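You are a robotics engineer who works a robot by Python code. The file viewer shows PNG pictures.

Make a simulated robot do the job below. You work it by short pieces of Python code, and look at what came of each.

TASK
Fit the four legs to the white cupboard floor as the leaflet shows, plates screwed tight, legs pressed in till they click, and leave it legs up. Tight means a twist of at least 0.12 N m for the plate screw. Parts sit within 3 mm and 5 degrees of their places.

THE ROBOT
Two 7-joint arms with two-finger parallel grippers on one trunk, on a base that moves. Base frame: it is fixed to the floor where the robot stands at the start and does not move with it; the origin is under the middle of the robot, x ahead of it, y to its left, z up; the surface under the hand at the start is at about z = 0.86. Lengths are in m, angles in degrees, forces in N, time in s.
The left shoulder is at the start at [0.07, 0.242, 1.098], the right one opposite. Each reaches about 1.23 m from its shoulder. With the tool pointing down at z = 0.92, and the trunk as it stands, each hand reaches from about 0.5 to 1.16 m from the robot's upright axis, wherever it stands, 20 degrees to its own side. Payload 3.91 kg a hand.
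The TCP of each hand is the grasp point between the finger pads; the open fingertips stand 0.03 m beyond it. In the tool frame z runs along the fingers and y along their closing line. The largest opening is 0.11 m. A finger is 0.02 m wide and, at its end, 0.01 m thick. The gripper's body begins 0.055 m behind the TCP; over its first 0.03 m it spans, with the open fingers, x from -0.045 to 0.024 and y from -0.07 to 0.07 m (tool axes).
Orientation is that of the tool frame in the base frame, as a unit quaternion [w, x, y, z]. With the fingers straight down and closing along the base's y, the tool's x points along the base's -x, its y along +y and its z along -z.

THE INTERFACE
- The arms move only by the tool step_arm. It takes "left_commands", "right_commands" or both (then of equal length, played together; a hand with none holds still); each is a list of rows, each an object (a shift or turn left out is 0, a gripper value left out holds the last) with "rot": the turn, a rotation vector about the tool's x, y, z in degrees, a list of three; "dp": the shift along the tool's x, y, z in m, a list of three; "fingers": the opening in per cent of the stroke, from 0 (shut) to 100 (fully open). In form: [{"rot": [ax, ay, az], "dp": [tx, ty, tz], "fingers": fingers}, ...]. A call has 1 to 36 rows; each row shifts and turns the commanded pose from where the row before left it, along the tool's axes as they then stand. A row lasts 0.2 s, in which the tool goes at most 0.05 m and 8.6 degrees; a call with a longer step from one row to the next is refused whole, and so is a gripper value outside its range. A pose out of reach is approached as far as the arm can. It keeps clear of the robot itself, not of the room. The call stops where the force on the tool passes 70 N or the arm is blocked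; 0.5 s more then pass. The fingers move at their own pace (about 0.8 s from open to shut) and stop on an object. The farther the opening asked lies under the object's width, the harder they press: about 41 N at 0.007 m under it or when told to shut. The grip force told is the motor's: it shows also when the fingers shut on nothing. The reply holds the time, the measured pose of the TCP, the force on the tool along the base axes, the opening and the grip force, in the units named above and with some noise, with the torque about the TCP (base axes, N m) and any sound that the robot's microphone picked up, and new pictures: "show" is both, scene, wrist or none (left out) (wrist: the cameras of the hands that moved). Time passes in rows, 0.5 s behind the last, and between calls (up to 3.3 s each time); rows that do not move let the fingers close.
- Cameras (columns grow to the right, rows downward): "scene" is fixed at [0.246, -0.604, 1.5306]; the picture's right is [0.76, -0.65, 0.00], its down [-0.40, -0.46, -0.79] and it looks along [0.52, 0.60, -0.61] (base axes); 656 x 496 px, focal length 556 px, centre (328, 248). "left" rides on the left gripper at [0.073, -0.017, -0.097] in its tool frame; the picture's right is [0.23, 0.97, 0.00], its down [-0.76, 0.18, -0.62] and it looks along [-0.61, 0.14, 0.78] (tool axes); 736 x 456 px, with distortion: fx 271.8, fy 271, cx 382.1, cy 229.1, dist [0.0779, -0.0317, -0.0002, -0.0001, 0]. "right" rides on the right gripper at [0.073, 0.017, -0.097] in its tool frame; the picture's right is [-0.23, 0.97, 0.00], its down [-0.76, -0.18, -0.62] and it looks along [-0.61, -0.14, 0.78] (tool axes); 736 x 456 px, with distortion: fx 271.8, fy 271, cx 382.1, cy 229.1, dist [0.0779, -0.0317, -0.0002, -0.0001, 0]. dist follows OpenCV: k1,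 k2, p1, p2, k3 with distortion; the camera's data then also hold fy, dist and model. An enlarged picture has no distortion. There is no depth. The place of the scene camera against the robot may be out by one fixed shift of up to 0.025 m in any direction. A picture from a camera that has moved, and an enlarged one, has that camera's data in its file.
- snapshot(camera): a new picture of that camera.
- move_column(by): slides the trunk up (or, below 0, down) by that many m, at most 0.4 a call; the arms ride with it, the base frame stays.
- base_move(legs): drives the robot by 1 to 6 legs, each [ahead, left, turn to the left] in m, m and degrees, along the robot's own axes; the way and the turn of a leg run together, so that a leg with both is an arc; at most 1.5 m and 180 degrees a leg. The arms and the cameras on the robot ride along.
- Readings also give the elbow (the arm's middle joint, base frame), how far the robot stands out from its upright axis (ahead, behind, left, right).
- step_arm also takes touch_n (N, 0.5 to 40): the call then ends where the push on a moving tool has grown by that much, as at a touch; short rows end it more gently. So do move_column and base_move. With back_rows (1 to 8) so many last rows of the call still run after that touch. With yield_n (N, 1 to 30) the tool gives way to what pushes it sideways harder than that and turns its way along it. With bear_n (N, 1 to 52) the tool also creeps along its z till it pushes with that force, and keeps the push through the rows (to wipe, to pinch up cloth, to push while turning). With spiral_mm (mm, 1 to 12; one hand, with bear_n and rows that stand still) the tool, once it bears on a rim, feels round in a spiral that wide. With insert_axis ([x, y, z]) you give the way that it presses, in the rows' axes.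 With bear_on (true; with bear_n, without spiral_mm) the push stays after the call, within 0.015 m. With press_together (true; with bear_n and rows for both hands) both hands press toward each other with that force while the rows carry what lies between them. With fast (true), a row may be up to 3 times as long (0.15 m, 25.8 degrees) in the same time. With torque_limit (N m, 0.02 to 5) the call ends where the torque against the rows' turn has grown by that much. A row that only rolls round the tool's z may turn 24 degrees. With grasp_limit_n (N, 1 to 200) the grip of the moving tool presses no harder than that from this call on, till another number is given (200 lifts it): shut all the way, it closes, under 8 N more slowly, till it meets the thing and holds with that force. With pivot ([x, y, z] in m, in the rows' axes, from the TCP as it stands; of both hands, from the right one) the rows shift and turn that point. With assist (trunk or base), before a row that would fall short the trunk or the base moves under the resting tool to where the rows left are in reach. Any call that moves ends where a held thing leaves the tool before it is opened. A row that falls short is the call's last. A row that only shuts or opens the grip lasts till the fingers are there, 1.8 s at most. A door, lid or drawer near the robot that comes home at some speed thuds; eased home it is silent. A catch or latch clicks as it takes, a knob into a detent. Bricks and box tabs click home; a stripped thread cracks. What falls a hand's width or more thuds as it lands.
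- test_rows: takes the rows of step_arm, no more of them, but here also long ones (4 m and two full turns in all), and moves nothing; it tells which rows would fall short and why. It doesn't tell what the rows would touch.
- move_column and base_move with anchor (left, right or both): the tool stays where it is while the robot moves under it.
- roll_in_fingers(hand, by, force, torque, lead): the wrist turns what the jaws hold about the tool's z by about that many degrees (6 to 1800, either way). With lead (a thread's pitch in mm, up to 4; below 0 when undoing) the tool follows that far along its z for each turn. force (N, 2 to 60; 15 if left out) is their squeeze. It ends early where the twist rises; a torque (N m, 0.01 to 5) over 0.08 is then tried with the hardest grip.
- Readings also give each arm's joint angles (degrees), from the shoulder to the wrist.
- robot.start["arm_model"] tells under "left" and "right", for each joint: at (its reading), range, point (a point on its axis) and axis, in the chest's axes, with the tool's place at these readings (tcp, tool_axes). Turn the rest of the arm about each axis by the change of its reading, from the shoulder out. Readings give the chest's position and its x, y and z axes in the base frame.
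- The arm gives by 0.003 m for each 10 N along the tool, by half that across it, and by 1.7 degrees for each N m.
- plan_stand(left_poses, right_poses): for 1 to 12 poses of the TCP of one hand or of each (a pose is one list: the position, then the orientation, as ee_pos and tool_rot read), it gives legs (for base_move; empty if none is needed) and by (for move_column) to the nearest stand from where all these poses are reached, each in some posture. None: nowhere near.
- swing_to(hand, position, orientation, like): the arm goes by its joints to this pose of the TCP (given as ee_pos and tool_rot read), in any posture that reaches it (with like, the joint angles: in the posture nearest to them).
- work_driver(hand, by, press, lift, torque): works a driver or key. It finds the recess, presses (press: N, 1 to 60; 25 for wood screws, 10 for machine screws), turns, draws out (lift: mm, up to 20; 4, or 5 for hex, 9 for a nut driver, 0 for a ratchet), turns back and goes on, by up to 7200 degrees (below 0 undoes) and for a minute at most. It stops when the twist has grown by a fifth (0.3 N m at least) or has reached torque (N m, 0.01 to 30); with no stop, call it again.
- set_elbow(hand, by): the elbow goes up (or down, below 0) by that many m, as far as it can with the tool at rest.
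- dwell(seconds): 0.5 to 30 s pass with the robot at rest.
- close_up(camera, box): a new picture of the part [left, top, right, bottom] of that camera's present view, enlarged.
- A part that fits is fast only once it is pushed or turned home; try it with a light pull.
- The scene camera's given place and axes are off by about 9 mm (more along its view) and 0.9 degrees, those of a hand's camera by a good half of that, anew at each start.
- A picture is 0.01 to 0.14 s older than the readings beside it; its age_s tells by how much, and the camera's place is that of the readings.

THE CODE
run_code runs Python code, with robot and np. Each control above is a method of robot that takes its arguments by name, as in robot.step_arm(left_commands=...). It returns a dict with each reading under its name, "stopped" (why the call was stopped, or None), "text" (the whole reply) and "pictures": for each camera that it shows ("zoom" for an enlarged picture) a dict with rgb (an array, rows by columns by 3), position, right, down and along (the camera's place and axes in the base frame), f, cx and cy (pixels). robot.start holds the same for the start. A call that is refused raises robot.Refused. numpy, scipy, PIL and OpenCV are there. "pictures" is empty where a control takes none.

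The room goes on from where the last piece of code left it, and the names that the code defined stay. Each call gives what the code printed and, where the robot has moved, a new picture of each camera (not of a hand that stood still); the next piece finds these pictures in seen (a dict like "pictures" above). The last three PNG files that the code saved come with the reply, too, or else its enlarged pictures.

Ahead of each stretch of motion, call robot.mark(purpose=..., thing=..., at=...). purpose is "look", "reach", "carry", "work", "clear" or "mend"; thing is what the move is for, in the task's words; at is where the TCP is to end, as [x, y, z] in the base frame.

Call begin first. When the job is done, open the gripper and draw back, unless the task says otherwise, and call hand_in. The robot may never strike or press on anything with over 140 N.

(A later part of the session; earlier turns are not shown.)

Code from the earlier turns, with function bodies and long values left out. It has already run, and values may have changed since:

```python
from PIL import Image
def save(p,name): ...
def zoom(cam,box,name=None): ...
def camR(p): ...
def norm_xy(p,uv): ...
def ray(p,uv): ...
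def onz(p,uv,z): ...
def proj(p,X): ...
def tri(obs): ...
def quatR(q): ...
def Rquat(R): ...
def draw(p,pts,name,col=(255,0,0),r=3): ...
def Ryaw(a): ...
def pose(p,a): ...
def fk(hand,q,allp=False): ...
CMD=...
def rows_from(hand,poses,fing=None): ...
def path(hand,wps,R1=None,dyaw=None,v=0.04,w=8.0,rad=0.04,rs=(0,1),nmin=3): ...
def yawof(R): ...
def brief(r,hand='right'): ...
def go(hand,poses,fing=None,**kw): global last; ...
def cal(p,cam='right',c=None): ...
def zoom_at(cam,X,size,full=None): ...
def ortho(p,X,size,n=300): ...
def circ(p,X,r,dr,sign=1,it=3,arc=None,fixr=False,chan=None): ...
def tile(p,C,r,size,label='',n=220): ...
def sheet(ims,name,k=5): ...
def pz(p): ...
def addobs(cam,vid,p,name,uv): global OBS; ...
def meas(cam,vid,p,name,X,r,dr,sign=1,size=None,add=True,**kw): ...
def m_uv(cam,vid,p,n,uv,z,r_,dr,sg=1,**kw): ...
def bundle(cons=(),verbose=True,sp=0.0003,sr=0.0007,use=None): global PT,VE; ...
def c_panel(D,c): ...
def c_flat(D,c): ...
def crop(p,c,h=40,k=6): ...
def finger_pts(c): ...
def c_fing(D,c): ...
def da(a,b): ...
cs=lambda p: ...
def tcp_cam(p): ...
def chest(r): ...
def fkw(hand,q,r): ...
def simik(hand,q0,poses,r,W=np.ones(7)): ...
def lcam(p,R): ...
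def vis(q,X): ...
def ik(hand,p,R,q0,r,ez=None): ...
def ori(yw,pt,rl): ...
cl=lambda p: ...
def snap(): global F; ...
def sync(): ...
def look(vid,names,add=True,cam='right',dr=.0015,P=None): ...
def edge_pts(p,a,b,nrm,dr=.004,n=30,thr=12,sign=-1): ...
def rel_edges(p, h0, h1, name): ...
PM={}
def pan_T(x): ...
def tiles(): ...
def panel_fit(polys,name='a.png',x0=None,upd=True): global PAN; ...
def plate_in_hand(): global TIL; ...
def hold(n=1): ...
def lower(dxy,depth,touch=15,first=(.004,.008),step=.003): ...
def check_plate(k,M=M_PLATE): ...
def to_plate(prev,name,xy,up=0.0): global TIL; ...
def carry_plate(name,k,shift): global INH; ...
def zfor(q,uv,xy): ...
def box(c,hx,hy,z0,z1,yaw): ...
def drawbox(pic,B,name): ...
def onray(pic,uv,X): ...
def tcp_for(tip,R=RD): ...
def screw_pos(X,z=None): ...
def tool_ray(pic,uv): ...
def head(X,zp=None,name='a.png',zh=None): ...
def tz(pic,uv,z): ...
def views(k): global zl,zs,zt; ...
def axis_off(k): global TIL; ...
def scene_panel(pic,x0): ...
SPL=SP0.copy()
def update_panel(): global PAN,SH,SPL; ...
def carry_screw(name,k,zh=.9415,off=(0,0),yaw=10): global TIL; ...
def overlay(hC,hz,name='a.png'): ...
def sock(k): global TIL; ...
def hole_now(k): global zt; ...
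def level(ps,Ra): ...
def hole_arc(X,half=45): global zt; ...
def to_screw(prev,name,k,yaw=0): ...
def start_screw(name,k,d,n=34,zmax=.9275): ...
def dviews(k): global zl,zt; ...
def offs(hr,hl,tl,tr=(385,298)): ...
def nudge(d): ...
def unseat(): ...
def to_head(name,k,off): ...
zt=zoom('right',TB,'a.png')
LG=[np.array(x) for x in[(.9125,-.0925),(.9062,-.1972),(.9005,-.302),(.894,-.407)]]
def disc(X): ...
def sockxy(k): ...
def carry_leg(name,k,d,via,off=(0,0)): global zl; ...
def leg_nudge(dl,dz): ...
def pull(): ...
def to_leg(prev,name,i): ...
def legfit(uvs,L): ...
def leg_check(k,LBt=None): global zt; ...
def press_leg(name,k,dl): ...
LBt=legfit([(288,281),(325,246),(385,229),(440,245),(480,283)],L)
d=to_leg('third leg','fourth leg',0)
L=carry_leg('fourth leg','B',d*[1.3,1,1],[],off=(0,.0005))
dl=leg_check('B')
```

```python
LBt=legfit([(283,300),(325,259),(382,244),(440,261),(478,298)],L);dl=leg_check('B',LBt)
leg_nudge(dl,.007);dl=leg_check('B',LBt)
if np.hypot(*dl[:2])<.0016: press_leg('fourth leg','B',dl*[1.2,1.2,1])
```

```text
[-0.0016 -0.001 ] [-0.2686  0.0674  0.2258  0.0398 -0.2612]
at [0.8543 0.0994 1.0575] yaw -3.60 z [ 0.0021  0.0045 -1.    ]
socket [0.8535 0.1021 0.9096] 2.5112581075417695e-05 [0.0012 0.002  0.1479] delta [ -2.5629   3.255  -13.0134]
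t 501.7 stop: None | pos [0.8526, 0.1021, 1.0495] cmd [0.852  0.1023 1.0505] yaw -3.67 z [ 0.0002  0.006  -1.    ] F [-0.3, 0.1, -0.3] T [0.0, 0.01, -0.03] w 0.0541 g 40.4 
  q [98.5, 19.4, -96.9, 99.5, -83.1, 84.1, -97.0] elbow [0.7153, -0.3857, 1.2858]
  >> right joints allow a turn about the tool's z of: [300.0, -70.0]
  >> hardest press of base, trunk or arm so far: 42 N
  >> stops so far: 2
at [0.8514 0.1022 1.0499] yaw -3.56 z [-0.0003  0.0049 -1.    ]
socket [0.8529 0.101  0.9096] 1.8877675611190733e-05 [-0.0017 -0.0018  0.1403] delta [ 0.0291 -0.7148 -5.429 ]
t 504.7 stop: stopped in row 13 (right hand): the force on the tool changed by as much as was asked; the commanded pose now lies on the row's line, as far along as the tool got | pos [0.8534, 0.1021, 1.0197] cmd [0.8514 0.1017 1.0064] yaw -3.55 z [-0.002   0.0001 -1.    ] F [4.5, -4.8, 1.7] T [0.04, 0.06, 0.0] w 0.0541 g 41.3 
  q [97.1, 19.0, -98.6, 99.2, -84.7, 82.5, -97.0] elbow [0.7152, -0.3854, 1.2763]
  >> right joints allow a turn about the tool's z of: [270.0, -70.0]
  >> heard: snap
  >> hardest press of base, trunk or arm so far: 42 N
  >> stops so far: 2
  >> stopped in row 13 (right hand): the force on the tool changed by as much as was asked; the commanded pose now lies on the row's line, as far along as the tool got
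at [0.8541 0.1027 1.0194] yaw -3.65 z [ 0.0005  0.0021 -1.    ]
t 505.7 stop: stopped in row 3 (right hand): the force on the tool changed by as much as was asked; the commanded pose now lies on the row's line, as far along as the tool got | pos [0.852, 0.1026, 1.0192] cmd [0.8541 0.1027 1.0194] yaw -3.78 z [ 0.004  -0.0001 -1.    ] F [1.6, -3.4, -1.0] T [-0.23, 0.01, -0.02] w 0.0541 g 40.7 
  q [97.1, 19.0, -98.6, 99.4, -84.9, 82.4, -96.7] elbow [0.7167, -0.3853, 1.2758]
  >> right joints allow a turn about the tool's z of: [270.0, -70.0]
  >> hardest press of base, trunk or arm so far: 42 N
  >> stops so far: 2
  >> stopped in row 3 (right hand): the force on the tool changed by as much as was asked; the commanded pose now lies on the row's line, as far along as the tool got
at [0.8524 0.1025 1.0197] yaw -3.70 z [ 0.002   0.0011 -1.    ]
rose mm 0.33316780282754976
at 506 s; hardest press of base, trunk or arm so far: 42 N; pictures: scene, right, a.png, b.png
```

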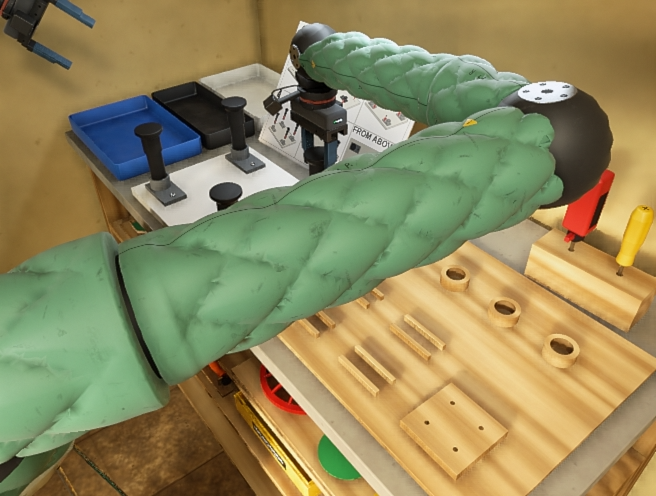

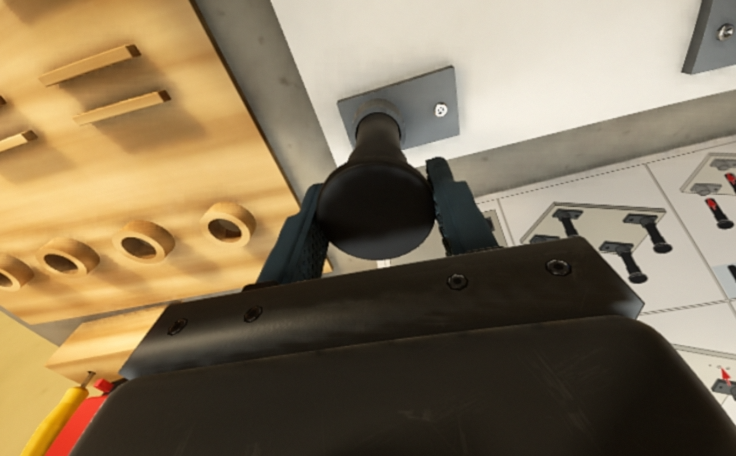

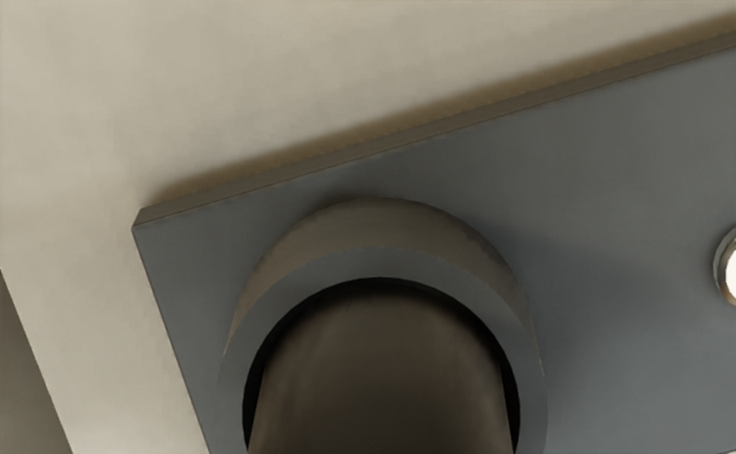

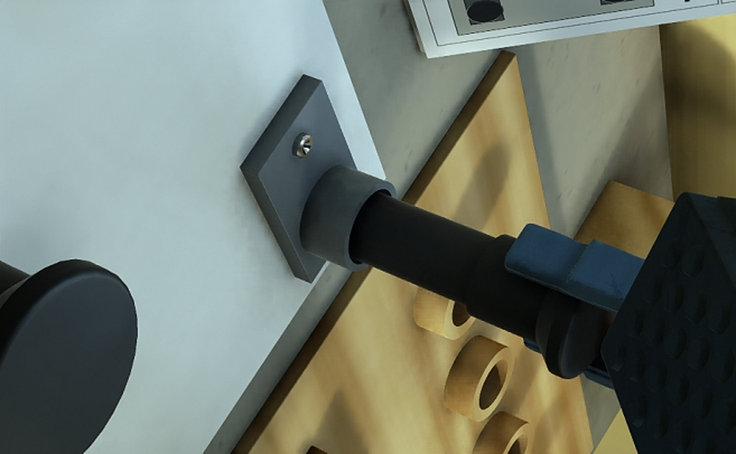

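```python
p,R=CMD['right'];e=[0.72,-0.30,1.12]
robot.mark(purpose='clear',thing='fourth leg and the finished cupboard floor',at=e)
go('right',hold(1),100)
go('right',path('right',[np.r_[p[:2],1.095],e],R1=Ryaw(-3.5),v=.036,rad=.025));sync();update_panel()
zf=zoom('scene',[110,80,380,300],'a.png');zoom('scene',[520,150,656,340],'b.png');zlf=zoom('left',[250,30,520,300],'c.png')
print(last['text'])
```

```text
t 506.5 stop: None | pos [0.8507, 0.1033, 1.0196] cmd [0.8524 0.1025 1.0197] yaw -3.67 z [ 0.0061  0.0038 -1.    ] F [-0.2, 0.1, -0.7] T [-0.03, 0.0, 0.02] w 0.1101 g 0.0 
  q [97.1, 19.1, -98.5, 99.7, -85.0, 82.3, -96.5] elbow [0.7169, -0.3836, 1.2759]
  >> left_mean force: [-0.39, -0.05, 0.04]
  >> right_mean force: [0.35, -1.36, 0.07]
  >> right joints allow a turn about the tool's z of: [270.0, -70.0]
  >> hardest press of base, trunk or arm so far: 42 N
  >> stops so far: 2
t 510.1 stop: None | pos [0.7202, -0.2986, 1.1194] cmd [ 0.72 -0.3   1.12] yaw -3.67 z [ 0.0062  0.0058 -1.    ] F [0.1, 0.3, 0.3] T [-0.01, -0.02, 0.0] w 0.1101 g 0.1 
  q [105.7, 66.1, -95.6, 127.5, -80.0, 92.5, -114.9] elbow [0.4448, -0.722, 1.2782]
  >> right joints allow a turn about the tool's z of: [290.0, -50.0]
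  >> hardest press of base, trunk or arm so far: 42 N
  >> stops so far: 2
at [ 0.7218 -0.299   1.1205] yaw -3.68 z [ 0.0062  0.0052 -1.    ]
panel moved mm [-1.2492 -1.4898] deg 1.2045642264360965 0.00015474966738819596
{'A': array([0.6549, 0.1612, 0.8851]), 'B': array([0.8547, 0.1532, 0.8851]), 'C': array([0.6628, 0.357 , 0.8851]), 'D': array([0.8626, 0.349 , 0.8851])}
t: 510.1
left_ee_pos: [0.6267, 0.6199, 1.1613]
left_tool_rot: [0.337, 0.838, 0.345, 0.257]
left_force: [-1.3, -0.1, 0.4]
left_wrist_torque: [-0.02, 0.0, -0.02]
left_width: 0.11
left_grip_force: 0.0
left_joint angles: [-64.5, 65.0, 82.2, 125.6, 106.8, -61.0, -125.5]
left_elbow: [0.0202, 0.7457, 1.1272]
right_ee_pos: [0.7202, -0.2986, 1.1194]
right_tool_rot: [0.003, 0.032, 0.999, 0.003]
right_force: [0.1, 0.3, 0.3]
right_wrist_torque: [-0.01, -0.02, 0.0]
right_width: 0.1101
right_grip_force: 0.1
right_joint angles: [105.7, 66.1, -95.6, 127.5, -80.0, 92.5, -114.9]
right_elbow: [0.4448, -0.722, 1.2782]
right joints allow a turn about the tool's z of: [290.0, -50.0]
trunk travel left (down, up): [-0.66, 0.28]
robot x, y, heading: [0.1284, 0.0014, 0.2]
stands out: [0.648, 0.27, 0.823, 0.803]
chest position: [0.1324, 0.0016, 1.2154]
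chest axes: [[1.0, 0.0015, -0.0044], [-0.0015, 1.0, -0.001], [0.0044, 0.001, 1.0]]
hardest press of base, trunk or arm so far: 42 N
stops so far: 2
at 510 s; hardest press of base, trunk or arm so far: 42 N; pictures: scene, right, a.png, b.png, c.png
```

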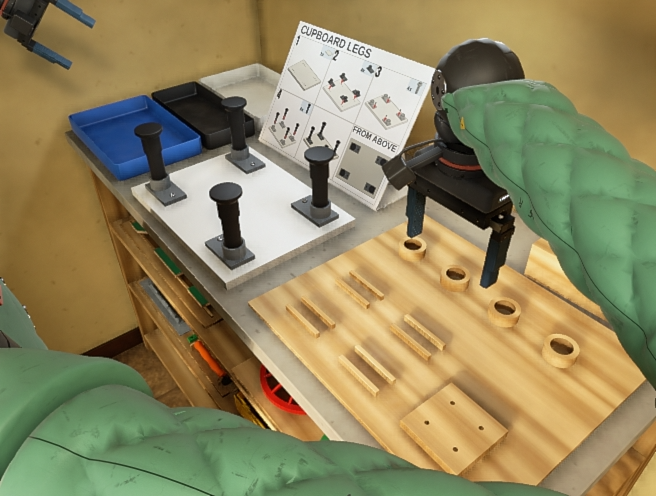

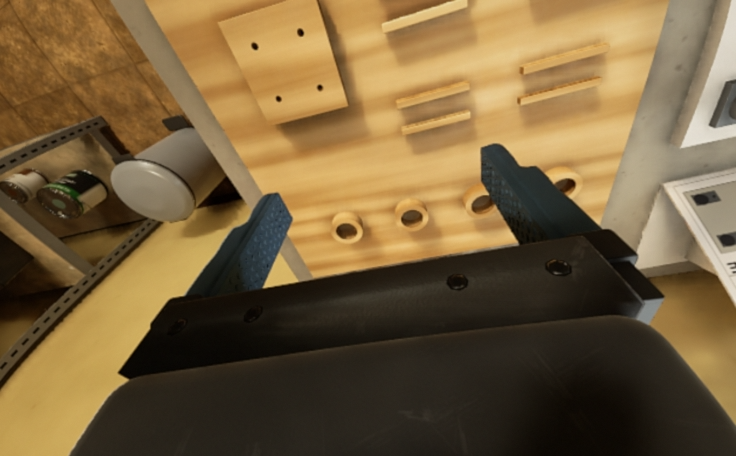

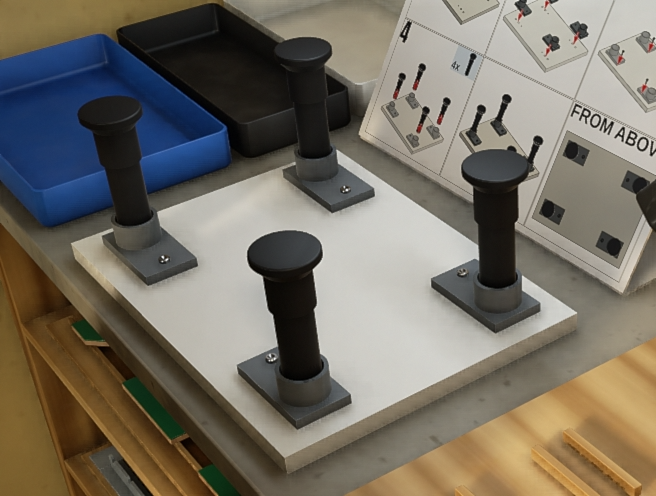

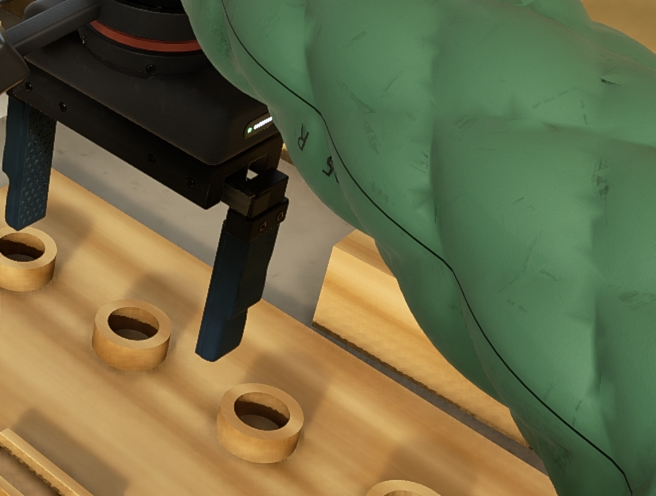

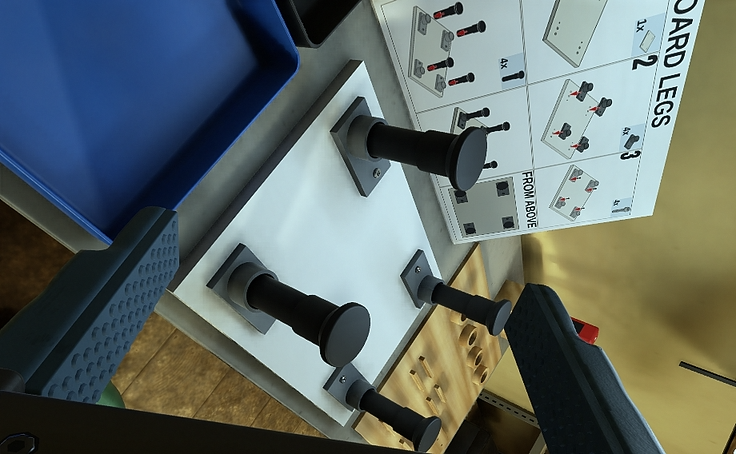

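```python
T={}
for k,a,b in [('A',(285,250.5),(429.5,434.5)),('B',(495.5,166),(502,317)),('C',(110.5,110.5),(347.5,335)),('D',(304,50),(470,159))]:
    X,e=tri([(cs(zf),a),(cl(zlf),b)]);T[k]=X
    Y=onz(cs(zf),a,1.022);c,A=pan_T(np.r_[SPL[:2],.8775,0,0,SPL[2]]);print(k,X,e,'scene only, off the socket axis mm',((Y-c-A@PM[k+'0']*1.003)[:2]*1e3).round(1))
for a,b in('AB','CD','AC','BD'): print(a,b,np.linalg.norm(T[a]-T[b]).round(4))
```

```text
A [0.6537 0.1076 1.0242] [0.0028, 0.0028] scene only, off the socket axis mm [ 0.2 -1.8]
B [0.8537 0.1009 1.0249] [0.0037, 0.0037] scene only, off the socket axis mm [-0.7 -1.7]
C [0.6637 0.4079 1.0227] [0.0008, 0.0008] scene only, off the socket axis mm [-0.6 -2.9]
D [0.8647 0.4007 1.0229] [0.0016, 0.0016] scene only, off the socket axis mm [-1.  -3.4]
A B 0.2001
C D 0.2011
A C 0.3004
B D 0.3
at 510 s; hardest press of base, trunk or arm so far: 42 N; pictures: none, as the robot has not moved
```

Request:
hand_in()

```text
Handed in.
```

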